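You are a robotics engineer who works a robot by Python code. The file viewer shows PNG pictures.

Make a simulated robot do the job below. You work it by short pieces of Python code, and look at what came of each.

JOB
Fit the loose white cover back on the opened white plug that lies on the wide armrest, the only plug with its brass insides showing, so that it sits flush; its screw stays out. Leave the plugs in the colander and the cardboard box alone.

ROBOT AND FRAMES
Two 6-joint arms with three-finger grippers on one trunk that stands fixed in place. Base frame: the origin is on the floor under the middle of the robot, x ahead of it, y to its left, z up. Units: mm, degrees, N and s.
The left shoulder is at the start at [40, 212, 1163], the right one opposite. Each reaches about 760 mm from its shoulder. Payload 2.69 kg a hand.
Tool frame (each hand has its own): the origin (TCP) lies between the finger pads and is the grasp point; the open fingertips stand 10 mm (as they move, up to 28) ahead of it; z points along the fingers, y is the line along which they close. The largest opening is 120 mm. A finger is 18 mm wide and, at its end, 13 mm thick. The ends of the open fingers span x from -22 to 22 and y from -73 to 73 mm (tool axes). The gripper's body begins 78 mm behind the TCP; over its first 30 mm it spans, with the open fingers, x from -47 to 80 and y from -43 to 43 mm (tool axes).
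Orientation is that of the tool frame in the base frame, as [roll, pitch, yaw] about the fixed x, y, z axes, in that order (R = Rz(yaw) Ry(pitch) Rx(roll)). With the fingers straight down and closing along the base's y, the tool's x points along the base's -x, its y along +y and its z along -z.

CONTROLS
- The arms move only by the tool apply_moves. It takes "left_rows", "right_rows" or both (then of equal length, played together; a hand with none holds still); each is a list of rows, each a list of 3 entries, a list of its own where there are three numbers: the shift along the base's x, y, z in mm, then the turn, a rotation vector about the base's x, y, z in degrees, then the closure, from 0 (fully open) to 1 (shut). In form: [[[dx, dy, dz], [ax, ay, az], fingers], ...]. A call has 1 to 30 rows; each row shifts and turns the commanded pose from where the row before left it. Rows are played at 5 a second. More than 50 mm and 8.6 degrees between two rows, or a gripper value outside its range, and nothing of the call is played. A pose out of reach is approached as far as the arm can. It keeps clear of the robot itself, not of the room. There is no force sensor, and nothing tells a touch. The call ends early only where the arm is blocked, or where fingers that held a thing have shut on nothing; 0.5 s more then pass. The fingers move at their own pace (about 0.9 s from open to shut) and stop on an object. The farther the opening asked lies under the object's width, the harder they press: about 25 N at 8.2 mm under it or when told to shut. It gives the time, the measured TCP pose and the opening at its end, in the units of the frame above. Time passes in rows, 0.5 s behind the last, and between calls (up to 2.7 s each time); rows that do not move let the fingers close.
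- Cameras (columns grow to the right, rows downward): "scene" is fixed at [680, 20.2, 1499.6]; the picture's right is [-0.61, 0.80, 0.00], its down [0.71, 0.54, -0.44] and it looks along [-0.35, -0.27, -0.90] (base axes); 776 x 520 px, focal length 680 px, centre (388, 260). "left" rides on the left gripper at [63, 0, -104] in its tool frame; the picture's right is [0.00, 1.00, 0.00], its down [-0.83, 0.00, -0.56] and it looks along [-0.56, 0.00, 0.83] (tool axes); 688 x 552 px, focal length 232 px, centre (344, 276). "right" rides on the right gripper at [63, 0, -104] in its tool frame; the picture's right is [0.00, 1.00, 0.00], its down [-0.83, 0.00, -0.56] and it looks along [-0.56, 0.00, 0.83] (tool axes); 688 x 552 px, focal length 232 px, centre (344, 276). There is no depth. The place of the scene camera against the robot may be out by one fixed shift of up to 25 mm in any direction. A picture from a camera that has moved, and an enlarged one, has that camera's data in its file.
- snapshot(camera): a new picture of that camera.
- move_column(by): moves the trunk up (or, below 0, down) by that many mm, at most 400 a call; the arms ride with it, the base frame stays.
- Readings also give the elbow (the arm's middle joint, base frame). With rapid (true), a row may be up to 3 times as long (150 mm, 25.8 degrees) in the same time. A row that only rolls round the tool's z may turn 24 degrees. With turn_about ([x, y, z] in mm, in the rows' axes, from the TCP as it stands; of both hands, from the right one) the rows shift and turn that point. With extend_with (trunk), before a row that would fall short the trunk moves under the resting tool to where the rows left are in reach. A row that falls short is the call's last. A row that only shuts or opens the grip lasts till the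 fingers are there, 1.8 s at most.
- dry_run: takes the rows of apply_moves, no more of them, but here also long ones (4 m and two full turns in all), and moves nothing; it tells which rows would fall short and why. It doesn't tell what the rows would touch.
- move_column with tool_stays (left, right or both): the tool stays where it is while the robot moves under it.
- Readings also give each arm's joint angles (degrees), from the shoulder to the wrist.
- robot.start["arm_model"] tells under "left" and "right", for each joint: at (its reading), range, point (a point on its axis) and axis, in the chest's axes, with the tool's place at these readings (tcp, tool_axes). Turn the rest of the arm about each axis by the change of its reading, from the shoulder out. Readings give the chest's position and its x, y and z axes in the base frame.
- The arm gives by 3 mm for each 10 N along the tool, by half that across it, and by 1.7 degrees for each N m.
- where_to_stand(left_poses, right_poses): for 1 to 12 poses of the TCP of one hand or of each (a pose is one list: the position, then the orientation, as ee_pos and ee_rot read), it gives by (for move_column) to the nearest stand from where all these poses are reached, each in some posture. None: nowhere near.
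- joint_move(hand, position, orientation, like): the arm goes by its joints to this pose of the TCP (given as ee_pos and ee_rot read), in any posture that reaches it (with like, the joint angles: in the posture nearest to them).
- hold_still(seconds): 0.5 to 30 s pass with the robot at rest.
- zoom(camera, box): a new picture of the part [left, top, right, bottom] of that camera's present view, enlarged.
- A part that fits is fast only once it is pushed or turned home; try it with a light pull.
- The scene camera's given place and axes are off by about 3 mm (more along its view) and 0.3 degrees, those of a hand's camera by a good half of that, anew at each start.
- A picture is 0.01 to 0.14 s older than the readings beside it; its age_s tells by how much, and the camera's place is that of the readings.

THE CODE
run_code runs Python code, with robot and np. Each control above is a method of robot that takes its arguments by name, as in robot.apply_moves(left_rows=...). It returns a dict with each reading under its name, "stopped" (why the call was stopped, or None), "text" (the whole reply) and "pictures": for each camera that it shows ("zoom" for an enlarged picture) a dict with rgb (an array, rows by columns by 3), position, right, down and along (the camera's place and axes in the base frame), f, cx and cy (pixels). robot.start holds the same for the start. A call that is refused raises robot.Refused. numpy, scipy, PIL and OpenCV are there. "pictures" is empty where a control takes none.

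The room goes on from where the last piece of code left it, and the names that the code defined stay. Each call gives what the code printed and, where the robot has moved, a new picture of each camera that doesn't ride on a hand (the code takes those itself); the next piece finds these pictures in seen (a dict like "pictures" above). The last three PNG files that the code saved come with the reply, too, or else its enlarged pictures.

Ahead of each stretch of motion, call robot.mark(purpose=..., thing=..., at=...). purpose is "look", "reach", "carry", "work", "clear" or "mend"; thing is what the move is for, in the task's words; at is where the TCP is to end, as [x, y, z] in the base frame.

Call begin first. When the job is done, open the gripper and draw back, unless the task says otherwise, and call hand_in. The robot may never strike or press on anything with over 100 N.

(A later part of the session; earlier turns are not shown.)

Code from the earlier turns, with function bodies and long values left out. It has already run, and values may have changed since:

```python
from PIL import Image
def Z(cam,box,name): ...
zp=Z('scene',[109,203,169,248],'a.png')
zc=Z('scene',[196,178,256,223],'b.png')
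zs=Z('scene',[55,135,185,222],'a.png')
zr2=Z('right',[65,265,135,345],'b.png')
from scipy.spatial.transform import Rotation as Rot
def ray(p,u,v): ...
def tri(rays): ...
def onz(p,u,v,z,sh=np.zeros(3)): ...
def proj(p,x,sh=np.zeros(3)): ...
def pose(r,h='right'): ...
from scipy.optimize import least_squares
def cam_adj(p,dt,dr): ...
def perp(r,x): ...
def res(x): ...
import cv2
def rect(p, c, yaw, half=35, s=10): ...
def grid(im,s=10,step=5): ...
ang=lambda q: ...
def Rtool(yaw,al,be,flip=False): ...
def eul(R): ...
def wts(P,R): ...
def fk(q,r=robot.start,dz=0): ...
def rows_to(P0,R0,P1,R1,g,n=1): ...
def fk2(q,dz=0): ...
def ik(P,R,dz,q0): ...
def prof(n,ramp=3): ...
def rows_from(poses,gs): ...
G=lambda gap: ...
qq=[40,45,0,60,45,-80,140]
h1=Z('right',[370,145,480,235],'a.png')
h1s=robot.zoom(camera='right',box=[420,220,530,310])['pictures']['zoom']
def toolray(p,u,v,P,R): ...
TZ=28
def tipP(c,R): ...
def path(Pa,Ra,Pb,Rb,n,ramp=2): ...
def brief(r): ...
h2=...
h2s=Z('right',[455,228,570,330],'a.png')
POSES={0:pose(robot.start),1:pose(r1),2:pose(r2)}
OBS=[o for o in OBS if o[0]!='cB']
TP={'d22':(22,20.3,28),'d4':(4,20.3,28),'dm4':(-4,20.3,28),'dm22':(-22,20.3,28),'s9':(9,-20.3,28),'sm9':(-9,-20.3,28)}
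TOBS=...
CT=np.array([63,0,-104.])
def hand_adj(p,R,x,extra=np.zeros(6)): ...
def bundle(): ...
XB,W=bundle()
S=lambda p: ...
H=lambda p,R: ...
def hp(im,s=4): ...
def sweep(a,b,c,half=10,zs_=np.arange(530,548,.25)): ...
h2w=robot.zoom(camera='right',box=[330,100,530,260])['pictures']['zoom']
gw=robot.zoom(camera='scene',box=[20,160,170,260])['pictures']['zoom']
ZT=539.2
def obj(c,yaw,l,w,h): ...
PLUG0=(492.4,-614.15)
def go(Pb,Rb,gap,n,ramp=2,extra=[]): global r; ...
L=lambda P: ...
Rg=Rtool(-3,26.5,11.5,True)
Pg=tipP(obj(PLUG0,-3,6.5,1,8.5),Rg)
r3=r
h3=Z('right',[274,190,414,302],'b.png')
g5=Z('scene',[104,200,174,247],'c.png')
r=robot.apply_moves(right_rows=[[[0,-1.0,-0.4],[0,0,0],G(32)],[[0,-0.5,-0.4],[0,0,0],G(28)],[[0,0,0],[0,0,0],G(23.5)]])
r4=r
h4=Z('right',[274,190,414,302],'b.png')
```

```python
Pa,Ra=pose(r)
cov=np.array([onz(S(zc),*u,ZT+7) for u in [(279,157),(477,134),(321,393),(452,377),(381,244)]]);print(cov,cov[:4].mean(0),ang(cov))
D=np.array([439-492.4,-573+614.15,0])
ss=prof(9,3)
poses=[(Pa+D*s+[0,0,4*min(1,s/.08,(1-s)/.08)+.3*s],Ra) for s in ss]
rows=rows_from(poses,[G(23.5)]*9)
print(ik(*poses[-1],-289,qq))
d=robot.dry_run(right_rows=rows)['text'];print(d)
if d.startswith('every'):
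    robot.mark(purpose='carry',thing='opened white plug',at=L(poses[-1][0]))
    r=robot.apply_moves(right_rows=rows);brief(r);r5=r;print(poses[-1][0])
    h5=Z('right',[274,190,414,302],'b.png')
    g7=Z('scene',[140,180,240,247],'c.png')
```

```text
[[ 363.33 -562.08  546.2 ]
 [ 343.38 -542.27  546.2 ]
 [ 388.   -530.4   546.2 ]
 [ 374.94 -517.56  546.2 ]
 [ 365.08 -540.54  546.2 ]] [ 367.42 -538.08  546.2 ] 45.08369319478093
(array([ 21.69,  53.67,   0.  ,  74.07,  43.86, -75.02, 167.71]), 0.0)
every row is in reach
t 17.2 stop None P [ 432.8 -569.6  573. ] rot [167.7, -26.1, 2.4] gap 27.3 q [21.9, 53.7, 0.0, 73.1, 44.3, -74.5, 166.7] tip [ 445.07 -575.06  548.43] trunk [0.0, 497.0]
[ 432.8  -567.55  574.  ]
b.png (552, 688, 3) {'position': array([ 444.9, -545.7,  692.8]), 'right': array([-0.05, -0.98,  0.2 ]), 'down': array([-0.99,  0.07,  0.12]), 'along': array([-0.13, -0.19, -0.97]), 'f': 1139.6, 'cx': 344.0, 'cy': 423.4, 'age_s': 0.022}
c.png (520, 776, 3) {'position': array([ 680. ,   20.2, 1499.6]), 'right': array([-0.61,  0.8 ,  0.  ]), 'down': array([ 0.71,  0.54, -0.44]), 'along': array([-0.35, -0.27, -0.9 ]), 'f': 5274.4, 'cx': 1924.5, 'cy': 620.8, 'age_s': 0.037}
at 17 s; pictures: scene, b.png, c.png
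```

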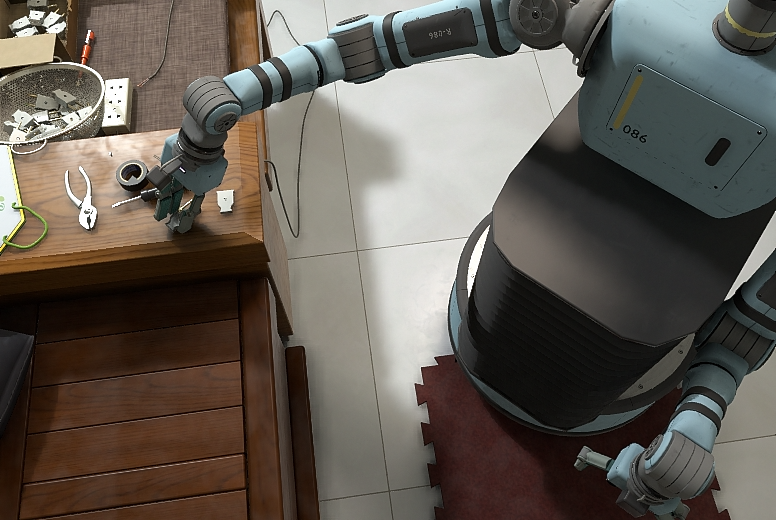

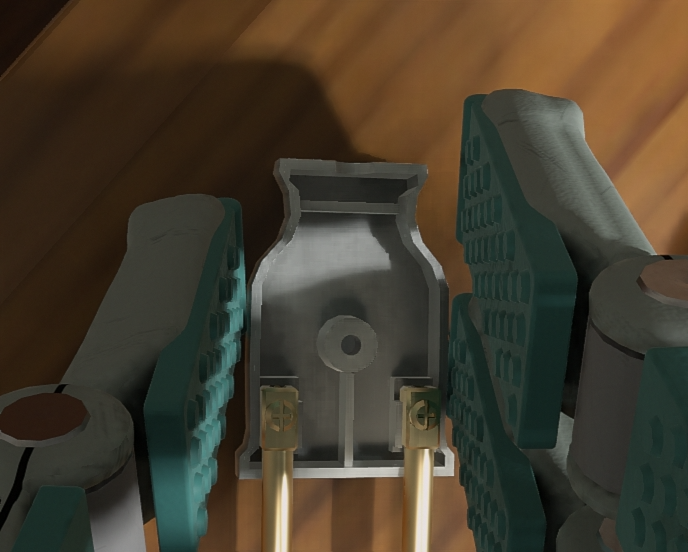

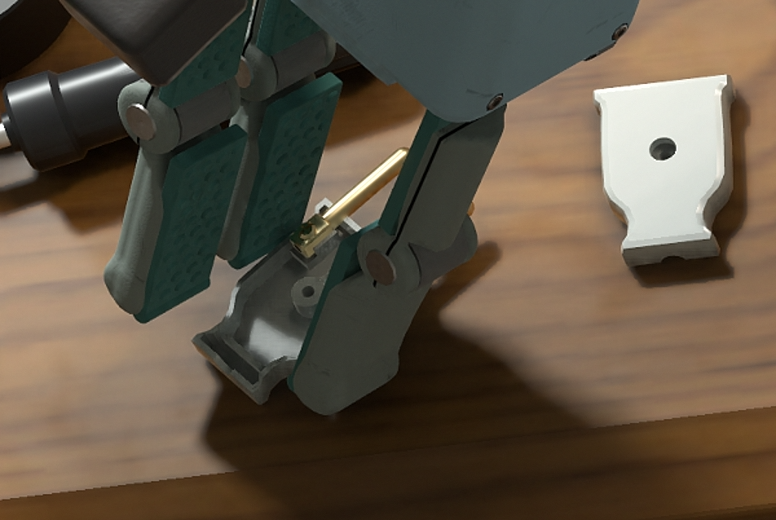

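```python
from scipy.special import comb
def bez(pts,s):
    n=len(pts)-1;return sum(comb(n,i)*s**i*(1-s)**(n-i)*np.array(p,float) for i,p in enumerate(pts))
def sm(x): x=min(1,max(0,x));return x*x*(3-2*x)
COV=(367.4,-538.1);CY=45.1
Pa,Ra=pose(r);Ta=Pa+TZ*Ra[:,2]
Rc=Rtool(CY,11,2,True);Tc=obj(COV,CY,6.8,0.1,3.9);Th=Tc+[0,0,20]
T1=Ta+[0,0,1.]
rv=Rot.from_matrix(Rc@Ra.T).as_rotvec()
poses=[(Pa,Ra),(tipP(Ta+[0,0,.4],Ra),Ra),(tipP(T1,Ra),Ra)]
for s in prof(14,2)[1:]:
    T=bez([T1,T1+[-5,3,22],T1+[-8,4,48],Th+[0,0,28],Th],s);R=Rot.from_rotvec(rv*sm((s-.1)/.9)).as_matrix()@Ra
    poses.append((tipP(T,R),R));print(T,ik(tipP(T,R),R,-289,qq))
rows=rows_from(poses,[G(31)]+[G(35)]*20)
print(max(np.linalg.norm(x[1]) for x in rows))
d=robot.dry_run(right_rows=rows)['text'];print(d)
if d.startswith('every') and max(np.linalg.norm(x[1]) for x in rows)<8.6:
    robot.mark(purpose='clear',thing='opened white plug',at=L(poses[2][0]))
    r=robot.apply_moves(right_rows=rows[:2]);brief(r)
    robot.mark(purpose='reach',thing='loose white cover',at=L(poses[-1][0]))
    r=robot.apply_moves(right_rows=rows[2:]);brief(r);r6=r;print(poses[-1][0],eul(Rc))
    s6=robot.snapshot(camera='right')['pictures']['right'];Image.fromarray(s6['rgb']).save('a.png')
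    h6=Z('right',[274,190,414,302],'b.png')
    g8=Z('scene',[155,175,255,242],'c.png')
```

```text
[ 444.52 -574.73  551.89] (array([ 21.91,  54.13,   0.  ,  73.75,  44.64, -75.11, 167.1 ]), 0.0)
[ 443.35 -574.05  556.85] (array([ 21.72,  54.78,   0.  ,  74.77,  45.15, -75.77, 167.74]), 0.0)
[ 441.04 -572.76  564.13] (array([ 21.62,  55.83,   0.  ,  75.94,  46.37, -76.9 , 167.67]), 0.0)
[ 437.57 -570.82  570.85] (array([ 22.18,  56.93,   0.  ,  76.02,  48.6 , -78.55, 164.72]), 0.0)
[ 432.62 -568.04  576.63] (array([ 23.25,  57.94,   0.  ,  75.27,  51.35, -80.77, 159.57]), 0.0)
[ 426.07 -564.32  581.17] (array([ 24.7 ,  58.68,   0.  ,  73.94,  54.02, -83.64, 152.96]), 0.0)
[ 418.03 -559.73  584.2 ] (array([ 26.4 ,  59.07,   0.  ,  72.28,  56.16, -87.07, 145.62]), 0.0)
[ 408.82 -554.44  585.53] (array([ 28.07,  59.12,   0.  ,  70.6 ,  57.55, -90.78, 138.24]), 0.0)
[ 398.98 -548.78  584.99] (array([ 29.4 ,  58.93,   0.  ,  69.18,  58.29, -94.35, 131.4 ]), 0.0)
[ 389.3  -543.18  582.49] (array([ 30.11,  58.64,   0.  ,  68.21,  58.62, -97.36, 125.56]), 0.0)
[ 380.75 -538.22  577.99] (array([ 30.13,  58.32,   0.  ,  67.7 ,  58.79, -99.44, 121.06]), 0.0)
[ 374.55 -534.62  571.51] (array([  29.55,   57.99,    0.  ,   67.43,   58.88, -100.3 ,  118.09]), 0.0)
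[ 372.42 -533.38  566.11] (array([  28.98,   57.73,    0.  ,   67.2 ,   58.85, -100.09,  117.01]), 0.0)
[ 372.13 -533.21  563.1 ] (array([ 28.69,  57.57,   0.  ,  67.01,  58.77, -99.73, 116.74]), 0.0)
6.8614228174794345
every row is in reach
t 18.4 stop None P [ 434.6 -569.8  574.2] rot [167.9, -25.9, 2.2] gap 35.2 q [22.5, 53.5, 0.0, 72.7, 44.2, -75.0, 166.4] tip [ 446.78 -575.21  549.57] trunk [0.0, 497.0]
t 21.6 stop None P [ 368.5 -536.4  589.2] rot [177.7, -11.0, 45.5] gap 35.2 q [28.1, 57.7, 0.0, 67.4, 58.9, -99.1, 116.9] tip [ 373.04 -533.38  561.74] trunk [0.0, 497.0]
[ 367.68 -536.32  590.57] [177.9625978682633, -10.993215614200317, 45.488675712086724]
b.png (552, 688, 3) {'position': array([ 394.3, -501.9,  704.1]), 'right': array([ 0.71, -0.7 ,  0.04]), 'down': array([-0.66, -0.64,  0.39]), 'along': array([-0.25, -0.3 , -0.92]), 'f': 1139.6, 'cx': 344.0, 'cy': 423.4, 'age_s': 0.045}
c.png (520, 776, 3) {'position': array([ 680. ,   20.2, 1499.6]), 'right': array([-0.61,  0.8 ,  0.  ]), 'down': array([ 0.71,  0.54, -0.44]), 'along': array([-0.35, -0.27, -0.9 ]), 'f': 5274.4, 'cx': 1808.1, 'cy': 659.6, 'age_s': 0.026}
at 22 s; pictures: scene, a.png, b.png, c.png
```

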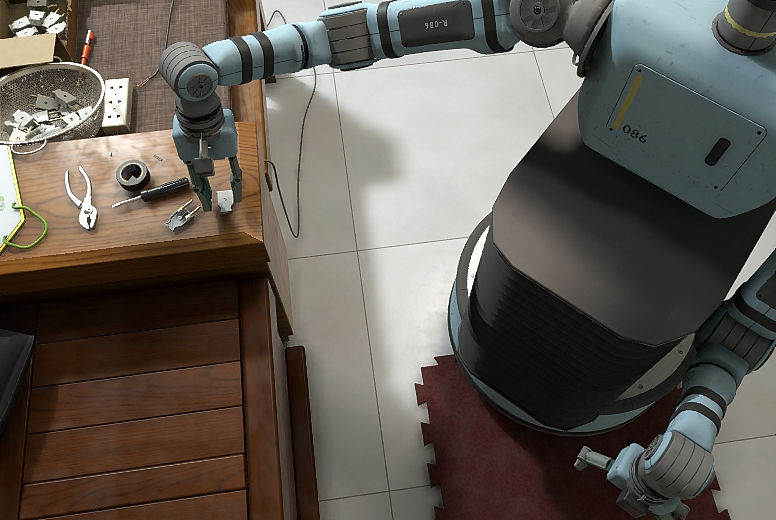

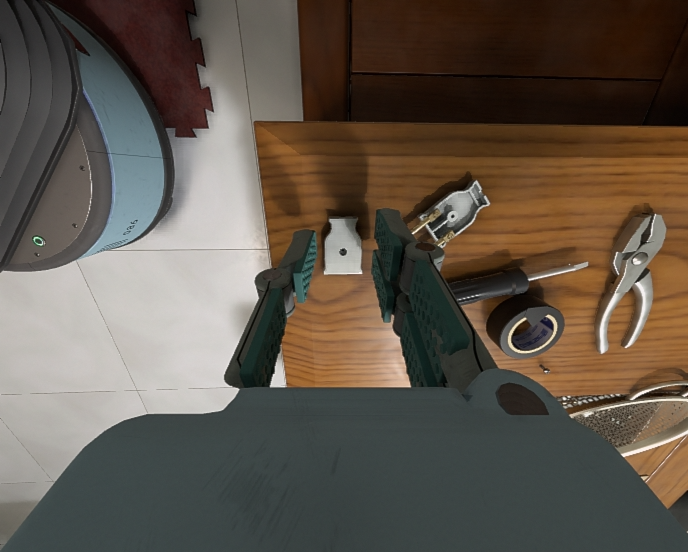

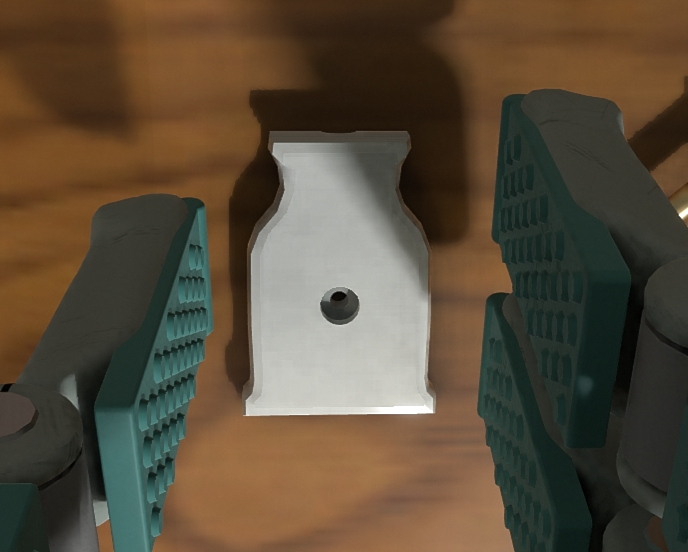

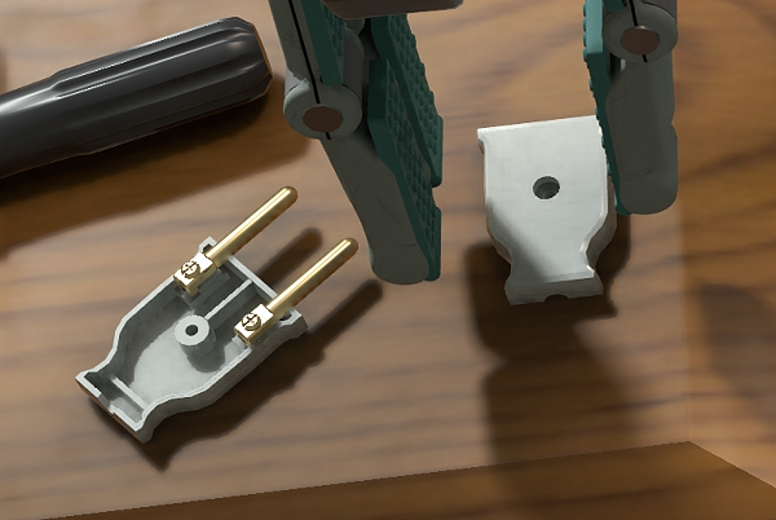

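```python
zp2=Z('scene',[154,195,210,235],'a.png')
h6p=Z('right',[405,170,505,255],'b.png')
h6s=Z('right',[510,300,650,400],'c.png')
```

```text
a.png (520, 776, 3) {'position': array([ 680. ,   20.2, 1499.6]), 'right': array([-0.61,  0.8 ,  0.  ]), 'down': array([ 0.71,  0.54, -0.44]), 'along': array([-0.35, -0.27, -0.9 ]), 'f': 8835.9, 'cx': 3066.0, 'cy': 845.0, 'age_s': 0.026}
b.png (552, 688, 3) {'position': array([ 394.3, -501.9,  704.1]), 'right': array([ 0.71, -0.7 ,  0.04]), 'down': array([-0.66, -0.64,  0.39]), 'along': array([-0.25, -0.3 , -0.92]), 'f': 1506.0, 'cx': -376.8, 'cy': 688.4, 'age_s': 0.045}
c.png (552, 688, 3) {'position': array([ 394.3, -501.9,  704.1]), 'right': array([ 0.71, -0.7 ,  0.04]), 'down': array([-0.66, -0.64,  0.39]), 'along': array([-0.25, -0.3 , -0.92]), 'f': 1139.6, 'cx': -815.8, 'cy': -87.7, 'age_s': 0.045}
at 22 s; pictures: a.png, b.png, c.png
```

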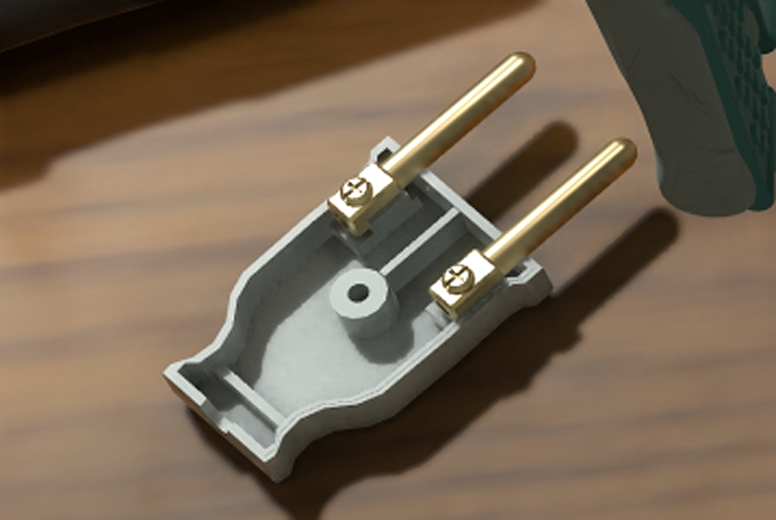

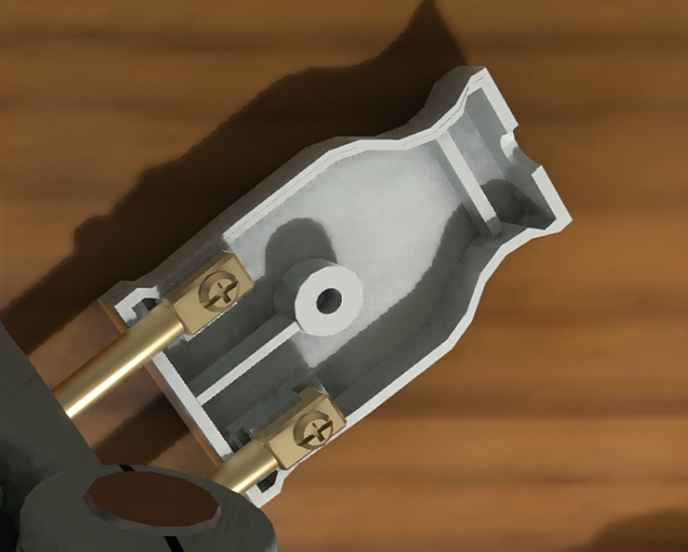

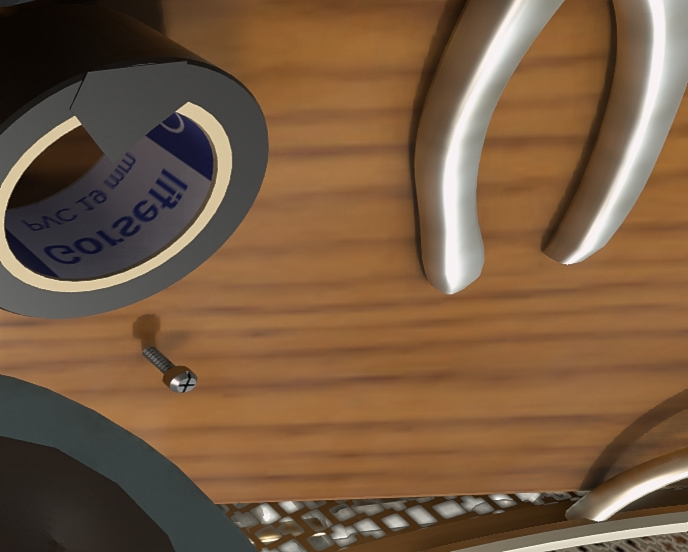

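```python
POSES[6]=pose(r6);POSES[3]=pose(r3)
OBS=[o for o in OBS if not(o[0]=='pD' and o[2] is None)]
OBS+=[('qA',zp2,None,388,136,2),('qB',zp2,None,543,268,2),('qC',zp2,None,163,374,2),('qD',zp2,None,267,462,2),('qH',zp2,None,358,292.5,1),
('qA',h6p,6,259,510,4),('qB',h6p,6,115,306,2),('qC',h6p,6,572,220,1.5),('qD',h6p,6,485,68,1.5),('qH',h6p,6,329,301,1),
('scr',h6s,6,185,382,1.5),('pl1',h6s,6,450,293,5),
('cH',zc,None,380.5,244.5,1),('cH',h6,6,339.7,306,1),
('cA',zc,None,279,157,3),('cA',h6,6,435,413,2),('cB',zc,None,477,134,3),('cB',h6,6,246,415,2),
('cC',zc,None,321,393,3),('cC',h6,6,410,142,2),('cD',zc,None,452,377,3),('cD',h6,6,273,143,2),
('pA',h3,3,464,469,1.5),('pB',h3,3,251,474,1.5),('pC',h3,3,432,160,1.5),('pD',h3,3,286,157,1.5),('pH',h3,3,359.5,340,1)]
XB,W=bundle()
def cen(k):
    q=np.array([W[k+c] for c in 'ABCD']);return q.mean(0),ang(q),np.degrees(np.arctan2(*(q[1]-q[0])[[1,0]]))-90,np.linalg.norm(q[1]-q[0]),np.linalg.norm(q[2]-q[3]),np.linalg.norm(q[2]+q[3]-q[0]-q[1])/2
for k in 'pqc':print(k,cen(k))
for c in [(440,-545),(470,-600),(400,-520),(345,-570)]:
    print(c,sweep(S(g8),H(h6p if c[0]>420 else h6,POSES[6][1]),c,6))
```

```text
cost 15.025637444902735 [-14.86   5.8    3.34  -0.01  -0.14  -0.02   1.74  -0.29  -0.32  -0.
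  -0.02  -0.03]
sd [2.68 2.79 2.   0.12 0.11 0.13 0.32 0.23 0.49 0.07 0.09 0.1 ]
cA [ 363.78 -560.98  547.45] [0.71 1.22 2.59]
cB [ 343.86 -540.97  547.56] [0.73 0.78 1.94]
cC [ 388.61 -529.25  547.6 ] [0.38 0.54 1.43]
cD [ 375.46 -516.19  547.75] [0.43 0.48 1.36]
cH [ 365.8  -538.75  548.43] [0.38 0.48 1.08]
f1 [ 105.01 -499.32    0.02] [1.26 1.37 0.5 ]
f2 [510.02 -93.15  -0.13] [1.39 1.09 0.49]
pA [ 471.17 -627.58  546.27] [0.27 0.4  0.73]
pB [ 472.72 -598.65  545.77] [0.25 0.32 0.65]
pC [ 512.45 -625.1   545.64] [0.3  0.4  0.72]
pD [ 513.45 -605.67  546.03] [0.33 0.37 0.88]
pH [ 489.49 -614.02  546.03] [0.25 0.32 0.57]
pl1 [ 465.13 -781.7   543.26] [0.61 1.38 1.16]
qA [ 417.07 -587.55  547.26] [0.38 0.86 1.38]
qB [ 419.14 -558.32  547.72] [0.29 0.5  0.98]
qC [ 458.34 -585.47  547.13] [0.29 0.47 0.78]
qD [ 459.48 -566.14  547.61] [0.29 0.43 0.77]
qH [ 435.52 -574.14  547.52] [0.25 0.4  0.71]
scr [ 417.8  -756.58  548.44] [0.46 0.84 0.81]
{0: array([ 0.08,  0.03, -0.06,  0.03, -0.04,  0.03]), 1: array([ 0.2 ,  0.12,  0.09,  0.03, -0.01,  0.04]), 2: array([-0.2 , -0.11, -0.07,  0.  ,  0.02, -0.01]), 3: array([-0.  ,  0.22, -0.1 ,  0.05, -0.  , -0.  ]), 6: array([-0.07, -0.27,  0.18, -0.07,  0.01, -0.03])}
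p (array([ 492.45, -614.25,  545.93]), np.float64(-3.1631393729294524), np.float64(-3.0526742867531453), np.float64(28.98124450868571), np.float64(19.461057087176627), np.float64(41.06745660653514))
q (array([ 438.51, -574.37,  547.43]), np.float64(-4.025265571411915), np.float64(-4.061121497238986), np.float64(29.304388718759846), np.float64(19.363945355663613), np.float64(40.90670311026193))
c (array([ 367.93, -536.85,  547.59]), np.float64(45.042291413964136), np.float64(44.87933517498561), np.float64(28.233879934545495), np.float64(18.537517929221192), np.float64(39.92711203315972))
(440, -545) (np.float64(530.0), np.float64(0.42))
(470, -600) (np.float64(541.0), np.float64(0.44))
(400, -520) (np.float64(545.5), np.float64(0.33))
(345, -570) (np.float64(535.5), np.float64(0.2))
at 22 s; pictures: none, as the robot has not moved
```

```python
PICS={0:zr2,1:h1,2:h2,3:h3,4:h4,5:h5,6:h6};POSES[4]=pose(r4);POSES[5]=pose(r5)
for k,p in PICS.items():
    P,R=POSES[k];a=R.T@p['along'];print(k,R.T@(p['position']-P),np.degrees(np.arctan2(-a[0],a[2])),np.degrees(R.T@p['right'])[[0,2]])
CA=np.radians(np.mean([np.degrees(np.arctan2(-(POSES[k][1].T@p['along'])[0],(POSES[k][1].T@p['along'])[2])) for k,p in PICS.items()]))
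MC=np.array([[0,1,0],[-np.cos(CA),0,-np.sin(CA)],[-np.sin(CA),0,np.cos(CA)]]).T
def pic_pose(p):
    M=np.array([p['right'],p['down'],p['along']]).T;R=Rot.from_matrix(M@MC.T).as_matrix();return np.array(p['position'])-R@CT,R
def avg_pose(r_,p):
    (Pa,Ra),(Pb,Rb)=r_,pic_pose(p);return (Pa+Pb)/2,Rot.from_matrix([Ra,Rb]).mean().as_matrix()
RV=lambda v:Rot.from_rotvec(np.radians(v)).as_matrix()
def hcam(p,P,R,x=None):
    x=XB if x is None else x
    q=dict(p);M=R@RV(x[9:12])@MC;q['position']=P+R@(CT+x[6:9]);q['right'],q['down'],q['along']=M.T;return q
GAP={1:39.6,2:39.6,3:36.7,4:27.3,5:27.3,6:35.2}
TOBS+=[('d22',g5,3,True,117,336,3),('d4',g5,3,True,219,280,3),('dm4',g5,3,True,260,257,3),('dm22',g5,3,True,360,203,3),
 ('d22',g7,5,True,143,324,3),('d4',g7,5,True,211,285,3),('dm4',g7,5,True,240,269,3),('d22',g8,6,True,441,280,3),('dm4',g8,6,True,443,185,3),('s9',g8,6,True,617,215,3)]
def bundle2():
    names=sorted({o[0] for o in OBS});pk=sorted(PICS);PR={k:avg_pose(POSES[k],PICS[k]) for k in pk}
    def res(x,verbose=False):
        E={k:x[12+6*i:18+6*i] for i,k in enumerate(pk)};b=12+6*len(pk)
        TPo={k:(PR[k][0]+E[k][:3],RV(E[k][3:])@PR[k][1]) for k in pk}
        W={n:x[b+3*i:b+3*i+3] for i,n in enumerate(names)}
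        r=[x[0:3]/15,x[3:6]/.3,x[6:9]/1.5,x[9:12]/.2]
        for k in pk: r+=[E[k][:3]/.45,E[k][3:]/.1]
        for n,p,k,u,v,sg in OBS:
            c=cam_adj(p,x[0:3],x[3:6]) if k is None else hcam(p,*TPo[k],x)
            r.append((proj(c,W[n])-[u,v])/sg)
            if verbose and np.abs(r[-1]).max()>1.5: print(n,k,r[-1])
        for n,p,k,sc,u,v,sg in TOBS:
            P,R=TPo[k];t=np.array(TP[n],float);t[1]=np.sign(t[1])*(GAP[k]/2+.5);w=P+R@t
            c=cam_adj(p,x[0:3],x[3:6]) if sc else hcam(p,P,R,x)
            r.append((proj(c,w)-[u,v])/sg)
            if verbose and np.abs(r[-1]).max()>1.5: print(n,k,sc,r[-1])
        r.append(np.array([W['f1'][2],W['f2'][2]])/.5)
        zz=np.array([W[a+c][2] for a in 'pq' for c in 'ABCDH']);r.append((zz-zz.mean())/.1)
        zz=np.array([W['c'+c][2] for c in 'ABCD']);r.append((zz-zz.mean())/.1)
        return np.concatenate(r) if not verbose else (W,E,TPo)
    s=least_squares(res,np.r_[XB,np.zeros(6*len(pk)),np.concatenate([W[n] for n in names])])
    W_,E,TPo=res(s.x,True);print('cost',s.cost,s.x[:12]);print(E)
    return s.x[:12],W_,TPo
XB,W,TPo=bundle2()
for k in 'pqc':print(k,cen(k),W[k+'H'])
for k in TPo: print(k,TPo[k][0],TPo[k][0]+TZ*TPo[k][1][:,2],np.array(eul(TPo[k][1])))
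for c in [(525,-650),(570,-690),(545,-765),(580,-720)]:
    print(c,sweep(S(gw),hcam(h2w,*TPo[2]),c))
print(sweep(S(zp),hcam(h1,*TPo[1]),(495,-645),8),sweep(S(zs),hcam(h2s,*TPo[2]),(445,-770),8))
```

```text
0 [  62.74    0.76 -104.76] 33.696165542904666 [0.25 0.1 ]
1 [  63.91   -0.43 -104.35] 33.723161157956504 [ 0.24 -0.15]
2 [  63.03   -0.31 -104.16] 33.903988448209184 [0.21 0.13]
3 [  62.14    0.18 -104.66] 33.57668007131785 [ 0.28 -0.09]
4 [  63.96   -0.11 -103.55] 33.87517442068363 [ 0.2  -0.05]
5 [  64.46   -1.14 -104.47] 33.78184211272005 [ 0.3  -0.18]
6 [  63.83   -1.58 -104.79] 33.72675933401314 [ 0.2  -0.01]
cost 18.292318766647025 [-14.43   2.72   2.52   0.09  -0.11  -0.05   1.21  -0.83  -0.32  -0.02
   0.02  -0.15]
{0: array([ 0.12,  0.04, -0.05,  0.02, -0.04,  0.02]), 1: array([ 0.82,  0.22,  0.47, -0.  , -0.07,  0.04]), 2: array([-0.33, -0.13, -0.08,  0.05, -0.01,  0.  ]), 3: array([-0.17, -0.14,  0.09, -0.  ,  0.01,  0.  ]), 4: array([-0., -0.,  0.,  0., -0., -0.]), 5: array([-0.23,  0.41, -0.21,  0.01,  0.01,  0.  ]), 6: array([-0.2 , -0.41, -0.19, -0.07,  0.02, -0.  ])}
p (array([ 492.24, -614.01,  546.21]), np.float64(-3.0427260066246866), np.float64(-3.0890641059124704), np.float64(29.04818339519249), np.float64(19.27388539232738), np.float64(40.93407029415828)) [ 489.31 -613.82  546.21]
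q (array([ 438.17, -575.18,  546.22]), np.float64(-3.947686637408726), np.float64(-4.062006884335091), np.float64(29.04393313356867), np.float64(19.15366123333227), np.float64(40.92780369075255)) [ 435.18 -575.01  546.23]
c (array([ 367.54, -537.67,  546.45]), np.float64(45.04262298281362), np.float64(45.02489754056927), np.float64(28.21686870740212), np.float64(18.539590418613805), np.float64(39.868400296681784)) [ 365.39 -539.63  547.18]
0 [ 215.09 -319.24  740.41] [ 214.85 -318.67  712.42] [ 178.83   -0.48 -179.06]
1 [ 396.19 -534.59  661.78] [ 407.5  -538.88  636.53] [161.05 -17.54  27.98]
2 [ 474.09 -604.15  592.28] [ 486.23 -609.65  567.65] [167.07 -25.52   3.68]
3 [ 486.57 -606.72  573.73] [ 498.96 -612.26  549.24] [167.48 -26.35   2.48]
4 [ 486.6  -608.82  573.74] [ 498.82 -614.43  549.18] [167.43 -26.02   2.3 ]
5 [ 433.11 -568.87  573.27] [ 445.37 -574.36  548.71] [167.56 -26.05   2.55]
6 [ 368.07 -536.08  589.44] [ 372.61 -533.09  561.97] [177.64 -10.95  45.6 ]
(525, -650) (np.float64(539.0), np.float64(0.91))
(570, -690) (np.float64(538.75), np.float64(0.99))
(545, -765) (np.float64(538.75), np.float64(0.91))
(580, -720) (np.float64(540.25), np.float64(0.89))
(np.float64(539.25), np.float64(0.97)) (np.float64(539.75), np.float64(0.99))
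at 22 s; pictures: none, as the robot has not moved
```

```python
ZT=539.3
D=np.array([-0.3,0.3,-18.9]);ss=prof(5,2)
rows=[[[float(v) for v in D*(b-a)],[0,0,0],G(35)] for a,b in zip(ss[:-1],ss[1:])]
rows+=[[[0,0,0],[0,0,0],G(g)] for g in (31,27.5,23,18)]
robot.mark(purpose='reach',thing='loose white cover',at=L(TPo[6][0]+D))
r=robot.apply_moves(right_rows=rows);brief(r);r7=r
h7=Z('right',[274,190,414,302],'b.png')
g9=Z('scene',[192,178,262,225],'c.png')
```

```text
t 24.6 stop None P [ 368.2 -535.8  571.8] rot [177.5, -10.8, 45.3] gap 27.2 q [26.5, 56.5, 0.0, 66.3, 58.1, -96.7, 116.3] tip [ 372.76 -532.93  544.32] trunk [0.0, 497.0]
b.png (552, 688, 3) {'position': array([ 394.2, -500.5,  685.5]), 'right': array([ 0.71, -0.7 ,  0.04]), 'down': array([-0.66, -0.64,  0.39]), 'along': array([-0.25, -0.3 , -0.92]), 'f': 1139.6, 'cx': 344.0, 'cy': 423.4, 'age_s': 0.037}
c.png (520, 776, 3) {'position': array([ 680. ,   20.2, 1499.6]), 'right': array([-0.61,  0.8 ,  0.  ]), 'down': array([ 0.71,  0.54, -0.44]), 'along': array([-0.35, -0.27, -0.9 ]), 'f': 7519.9, 'cx': 2169.3, 'cy': 907.2, 'age_s': 0.019}
at 25 s; pictures: scene, b.png, c.png
```

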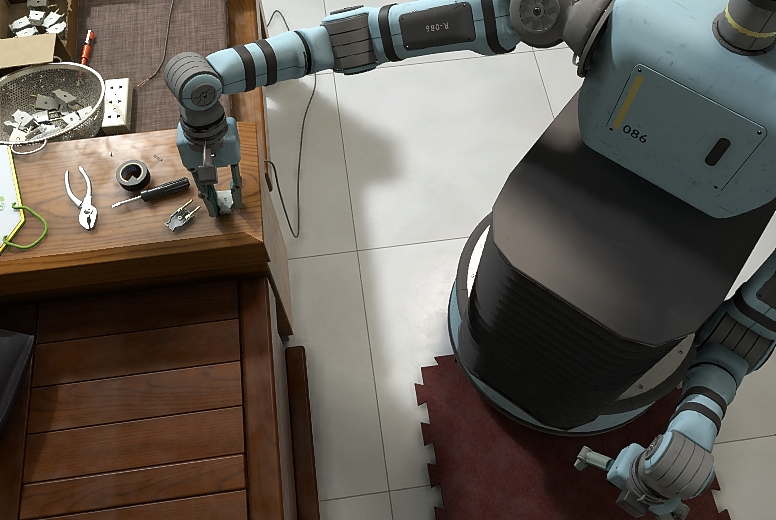

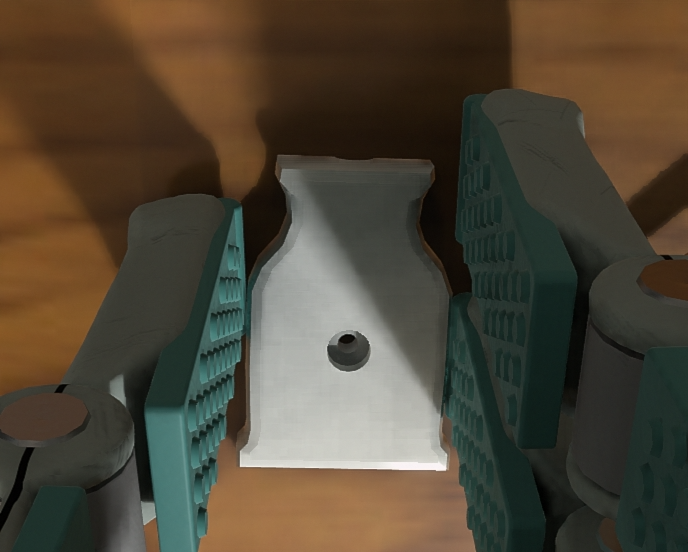

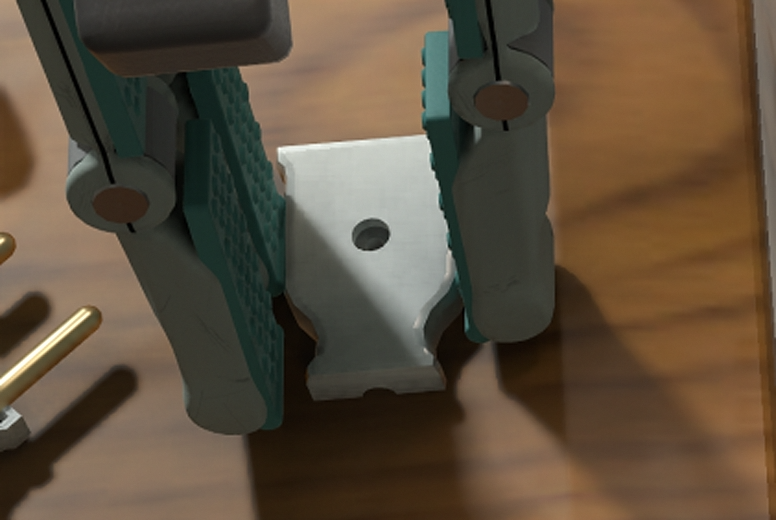

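```python
h7b=Z('right',[302,217,388,290],'a.png')
g9b=Z('scene',[206,186,246,218],'b.png')
def show(p,box,k,name,gain=1.0):
    im=p['rgb'][box[1]:box[3],box[0]:box[2]].astype('f4')*gain
    Image.fromarray(cv2.resize(np.clip(im,0,255).astype('u1'),None,fx=k,fy=k,interpolation=cv2.INTER_CUBIC)).save(name)
show(h6,(220,110,460,430),3,'c.png')
```

```text
a.png (552, 688, 3) {'position': array([ 394.2, -500.5,  685.5]), 'right': array([ 0.71, -0.7 ,  0.04]), 'down': array([-0.66, -0.64,  0.39]), 'along': array([-0.25, -0.3 , -0.92]), 'f': 1753.5, 'cx': 336.4, 'cy': 446.1, 'age_s': 0.037}
b.png (520, 776, 3) {'position': array([ 680. ,   20.2, 1499.6]), 'right': array([-0.61,  0.8 ,  0.  ]), 'down': array([ 0.71,  0.54, -0.44]), 'along': array([-0.35, -0.27, -0.9 ]), 'f': 10875.0, 'cx': 2980.0, 'cy': 1188.0, 'age_s': 0.019}
at 25 s; pictures: a.png, b.png, c.png
```

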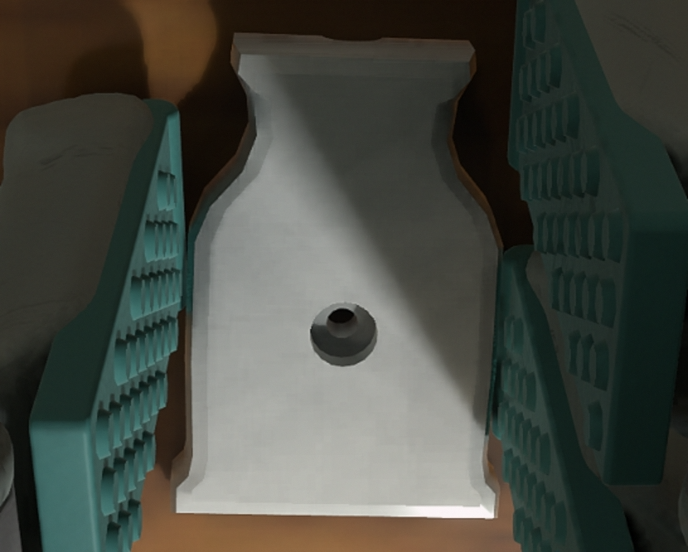

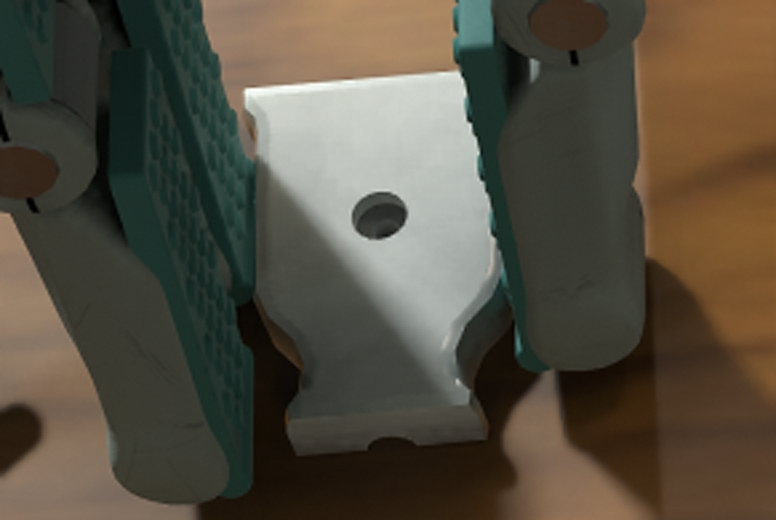

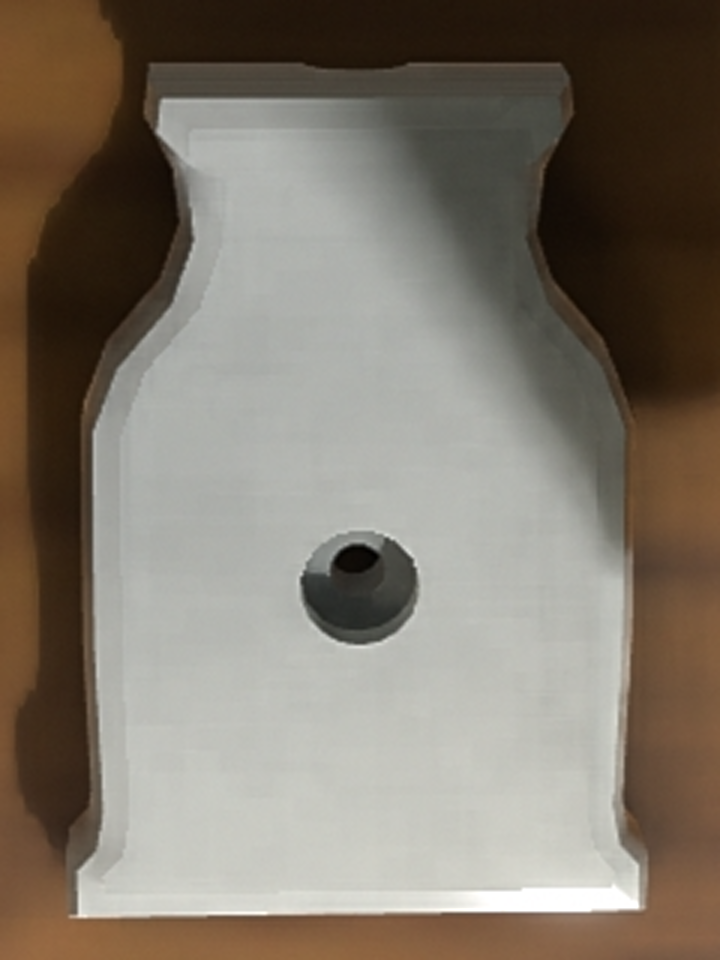

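```python
def cmodel(m):
    lH,hT,lA,wA,hc,lC,wC,hI=m
    return {'H':(lH,0,hT),'A':(lA,-wA,hc),'B':(lA,wA,hc),'C':(lC,-wC,hc),'D':(lC,wC,hc),'E':(20.46,-9.62,0),'F':(20.46,9.62,0),'I':(lH,0,hI)}
o_h6={'F':(269.3,131),'E':(408.7,131),'D':(273.3,142.7),'C':(407.3,142.3),'B':(245.7,415.3),'A':(433.3,413.3),'H':(339.7,305.7),'I':(338.5,296)}
o_zc={'A':(279,157),'B':(477,134),'C':(321,393),'D':(452,377),'H':(380.5,244.5),'E':(327,419),'F':(465,404)}
o_h7={'F':(234,33),'E':(471,41),'D':(240,53),'C':(469,61),'B':(177,513),'A':(494,518),'H':(343.5,334),'I':(340.8,316)}
o_g9={'H':(379.5,215.5),'A':(245,90),'C':(287,419),'D':(470,405),'E':(296,456),'F':(487,438)}
def rp(cam,M,c,R,o,sg): return np.concatenate([(proj(cam,c+R@np.array(M[k]))-o[k])/sg for k in o])
P7,R7=avg_pose(pose(r7),h7)
def f(x):
    M=cmodel(x[:8]);c=np.r_[x[8:10],ZT];R=RV([0,0,x[10]])
    c2=x[14:17];R2=RV([0,0,x[19]])@RV([x[17],x[18],0])
    return np.r_[rp(S(zc),M,c,R,o_zc,1.5),rp(hcam(h6,TPo[6][0]+x[11:14],TPo[6][1]),M,c,R,o_h6,.6),x[11:14]/.3,
      rp(S(g9b),M,c2,R2,o_g9,2),rp(hcam(h7b,P7+x[20:23],R7),M,c2,R2,o_h7,1),x[20:23]/.45]
s=least_squares(f,np.r_[-3,8,-20,14,7,20,9.2,2,367.5,-537.7,45,0,0,0,367.5,-537.7,ZT,0,0,44,0,0,0]);x=s.x
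print(s.cost,x);print(np.sqrt(np.diag(np.linalg.inv(s.jac.T@s.jac))));print(s.fun)
CM=cmodel(x[:8]);P7f=P7+x[20:23]
cT=R7.T@(x[14:17]-P7f);RT=R7.T@RV([0,0,x[19]])@RV([x[17],x[18],0]);print('cover in tool',cT,RT,'tip',P7f+TZ*R7[:,2])
PQ=np.array([438.17,-575.18,546.22]);RQ=RV([0,0,-4.0])
Rf=RQ@RT.T;Pf=PQ-Rf@cT;print(Pf,eul(Rf),ik(Pf,Rf,-289,qq),ik(Pf+[0,0,12],Rf,-289,qq),ik(Pf+[0,0,-8],Rf,-289,qq))
```

```text
19.551238906671674 [  -3.13    6.61  -20.17   14.02    6.18   19.91    9.12    1.77  367.3
 -538.07   45.02   -0.14   -0.46   -0.46  367.78 -537.34  540.38   -0.42
   -0.35   42.96    0.29   -0.14   -0.01]
[0.2  0.51 0.17 0.05 0.33 0.09 0.04 0.62 0.09 0.12 0.08 0.1  0.12 0.26
 0.17 0.29 0.48 0.44 0.46 0.1  0.15 0.25 0.38]
[ 0.16 -0.35 -0.25 -0.08  0.34  0.38 -0.11  0.94  0.34  0.37  0.47  0.26
 -0.28 -0.37  2.25  0.66 -3.07  0.38  0.55 -0.49 -0.11 -0.19  0.23 -0.13
 -0.96 -0.28  0.68  0.02  0.59  0.24 -0.48 -1.55 -1.54  0.08  0.37 -0.25
 -0.64  0.72  0.08 -0.25 -0.31  0.21 -0.43 -0.22  0.8   0.86 -0.38 -2.33
 -0.81 -0.16  0.87  1.08  0.19 -0.9  -0.56  0.34  0.53  0.37  0.43  0.83
 -0.37  0.65 -0.32 -0.02]
cover in tool [-7.89 -0.07 30.4 ] [[ 0.98  0.04  0.18]
 [ 0.04 -1.    0.04]
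 [ 0.18 -0.03 -0.98]] tip [ 372.87 -532.12  544.21]
[ 440.42 -574.22  577.53] [177.94137496144023, -10.49843412835061, -1.569874561974906] (array([ 57.1 ,  43.47,   0.  ,  31.2 ,  25.44, -86.96, 145.59]), 0.0) (array([ 57.39,  43.9 ,   0.  ,  33.41,  25.48, -89.36, 146.2 ]), 0.0) (array([ 57.13,  43.14,   0.  ,  29.36,  25.29, -85.21, 145.05]), 0.0)
at 25 s; pictures: none, as the robot has not moved
```

```python
Ph=Pf+[0,0,8]
rv=Rot.from_matrix(Rf@R7.T).as_rotvec()
c_a=P7f+R7@cT;c_b=Ph+Rf@cT
poses=[(P7f+[0,0,-.6],R7)]
for s_ in prof(14,2)[1:]:
    c=bez([c_a,c_a+[0,0,25],c_a+[4,-2,42],c_b+[0,0,24],c_b],s_);R=Rot.from_rotvec(rv*sm((s_-.08)/.87)).as_matrix()@R7
    poses.append((c-R@cT,R));print(c,ik(*poses[-1],-289,qq))
rows=rows_from(poses,[G(18)]*20)
d=robot.dry_run(right_rows=rows)['text'];print(d,max(np.linalg.norm(x[1]) for x in rows))
if d.startswith('every'):
    robot.mark(purpose='carry',thing='loose white cover',at=L(Ph))
    r=robot.apply_moves(right_rows=rows);brief(r);r8=r;print(Ph,eul(Rf))
    h8=Z('right',[284,210,404,326],'b.png')
    g10=Z('scene',[154,195,210,235],'c.png')
```

```text
[ 367.8  -537.36  543.12] (array([ 26.75,  56.64,   0.  ,  66.82,  58.18, -97.15, 116.61]), 0.0)
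[ 368.07 -537.5   548.35] (array([ 27.28,  56.92,   0.  ,  67.13,  58.3 , -97.91, 116.86]), 0.0)
[ 369.38 -538.19  555.48] (array([ 28.22,  57.13,   0.  ,  67.43,  58.07, -98.85, 118.38]), 0.0)
[ 372.2  -539.69  561.61] (array([ 29.4 ,  57.03,   0.  ,  67.47,  57.17, -99.52, 121.74]), 0.0)
[ 376.79 -542.14  566.61] (array([  31.09,   56.45,    0.  ,   66.94,   55.36, -100.04,  126.21]), 0.0)
[ 383.2  -545.58  570.34] (array([  33.41,   55.35,    0.  ,   65.59,   52.54, -100.41,  131.16]), 0.0)
[ 391.28 -549.92  572.7 ] (array([  36.37,   53.76,    0.  ,   63.25,   48.76, -100.53,  136.02]), 0.0)
[ 400.64 -554.95  573.61] (array([  39.88,   51.8 ,    0.  ,   59.79,   44.23, -100.16,  140.36]), 0.0)
[ 410.68 -560.36  572.98] (array([ 43.82,  49.68,   0.  ,  55.17,  39.32, -99.08, 143.85]), 0.0)
[ 420.59 -565.7   570.75] (array([ 47.99,  47.61,   0.  ,  49.49,  34.45, -97.13, 146.27]), 0.0)
[ 429.35 -570.42  566.9 ] (array([ 52.12,  45.8 ,   0.  ,  43.07,  30.09, -94.35, 147.42]), 0.0)
[ 435.69 -573.84  561.39] (array([ 55.66,  44.45,   0.  ,  36.74,  26.82, -91.13, 147.15]), 0.0)
[ 437.87 -575.02  556.79] (array([ 57.09,  43.91,   0.  ,  33.55,  25.66, -89.24, 146.27]), 0.0)
[ 438.17 -575.18  554.22] (array([ 57.25,  43.76,   0.  ,  32.73,  25.49, -88.58, 146.02]), 0.0)
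every row is in reach 6.701093559376394
t 27.9 stop None P [ 440.2 -573.7  586.8] rot [177.9, -10.8, -1.3] gap 27.2 q [56.4, 44.1, 0.0, 33.9, 26.5, -88.9, 146.0] tip [ 445.42 -574.84  559.31] trunk [0.0, 497.0]
[ 440.42 -574.22  585.53] [177.94137496144023, -10.49843412835061, -1.569874561974906]
b.png (552, 688, 3) {'position': array([ 484. , -572.1,  700.2]), 'right': array([-0.02, -1.  ,  0.03]), 'down': array([-0.92,  0.04,  0.39]), 'along': array([-0.39, -0.02, -0.92]), 'f': 1103.5, 'cx': 344.0, 'cy': 314.1, 'age_s': 0.046}
c.png (520, 776, 3) {'position': array([ 680. ,   20.2, 1499.6]), 'right': array([-0.61,  0.8 ,  0.  ]), 'down': array([ 0.71,  0.54, -0.44]), 'along': array([-0.35, -0.27, -0.9 ]), 'f': 8835.9, 'cx': 3066.0, 'cy': 845.0, 'age_s': 0.027}
at 28 s; pictures: scene, b.png, c.png
```

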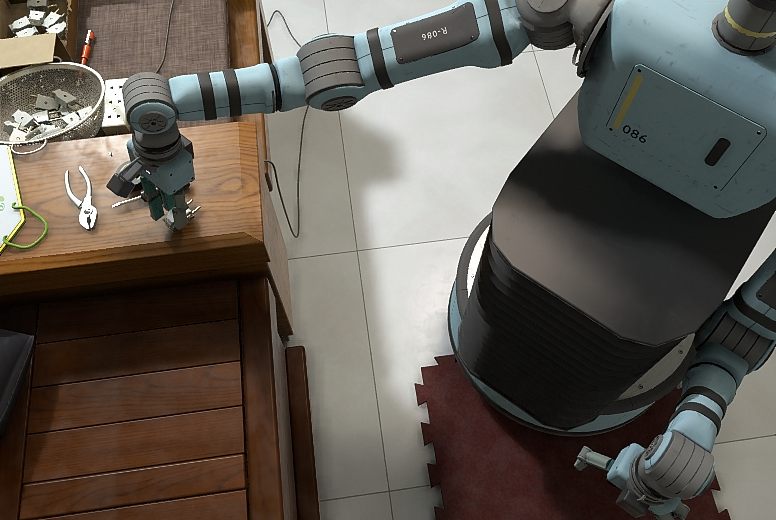

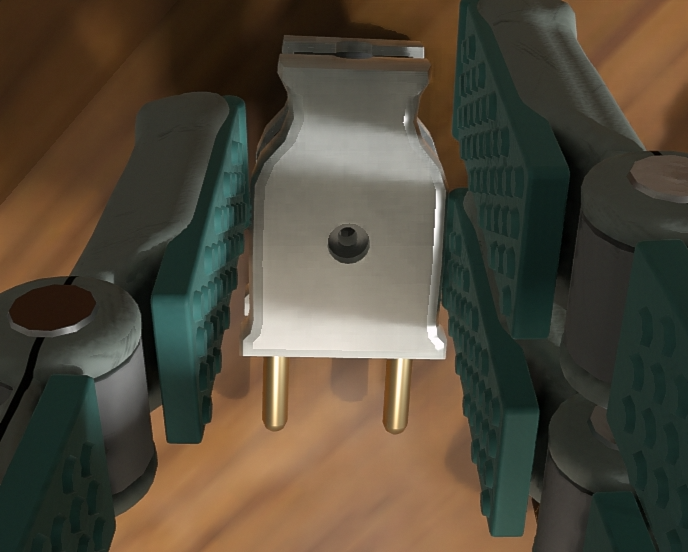

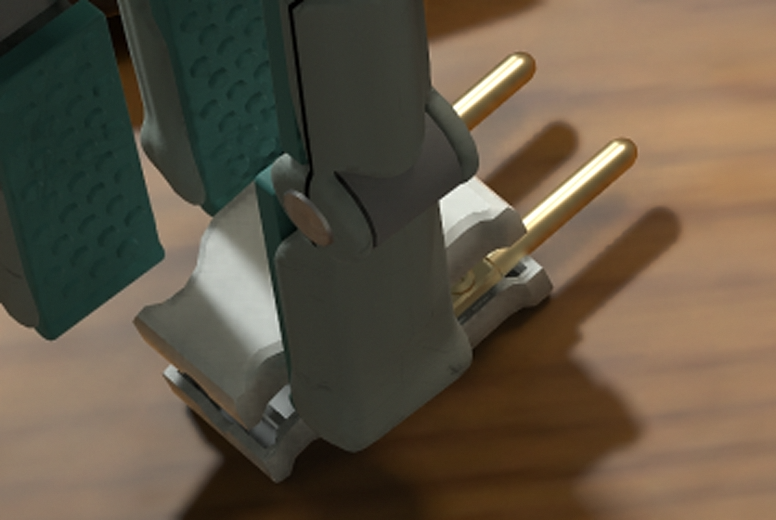

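```python
h8b=robot.zoom(camera='right',box=[302,210,388,283])['pictures']['zoom'];print({k:v for k,v in h8b.items() if k!='rgb'})
show(h8b,(210,30,490,170),4,'a.png',1.8)
show(h8,(230,270,460,450),4,'b.png',1.2)
show(g10,(120,160,580,490),2.5,'c.png',1.7)
```

```text
{'position': array([ 484. , -572.1,  700.2]), 'right': array([-0.02, -1.  ,  0.03]), 'down': array([-0.92,  0.04,  0.39]), 'along': array([-0.39, -0.02, -0.92]), 'f': 1753.5, 'cx': 336.4, 'cy': 499.1, 'age_s': 0.046}
at 28 s; pictures: a.png, b.png, c.png
```

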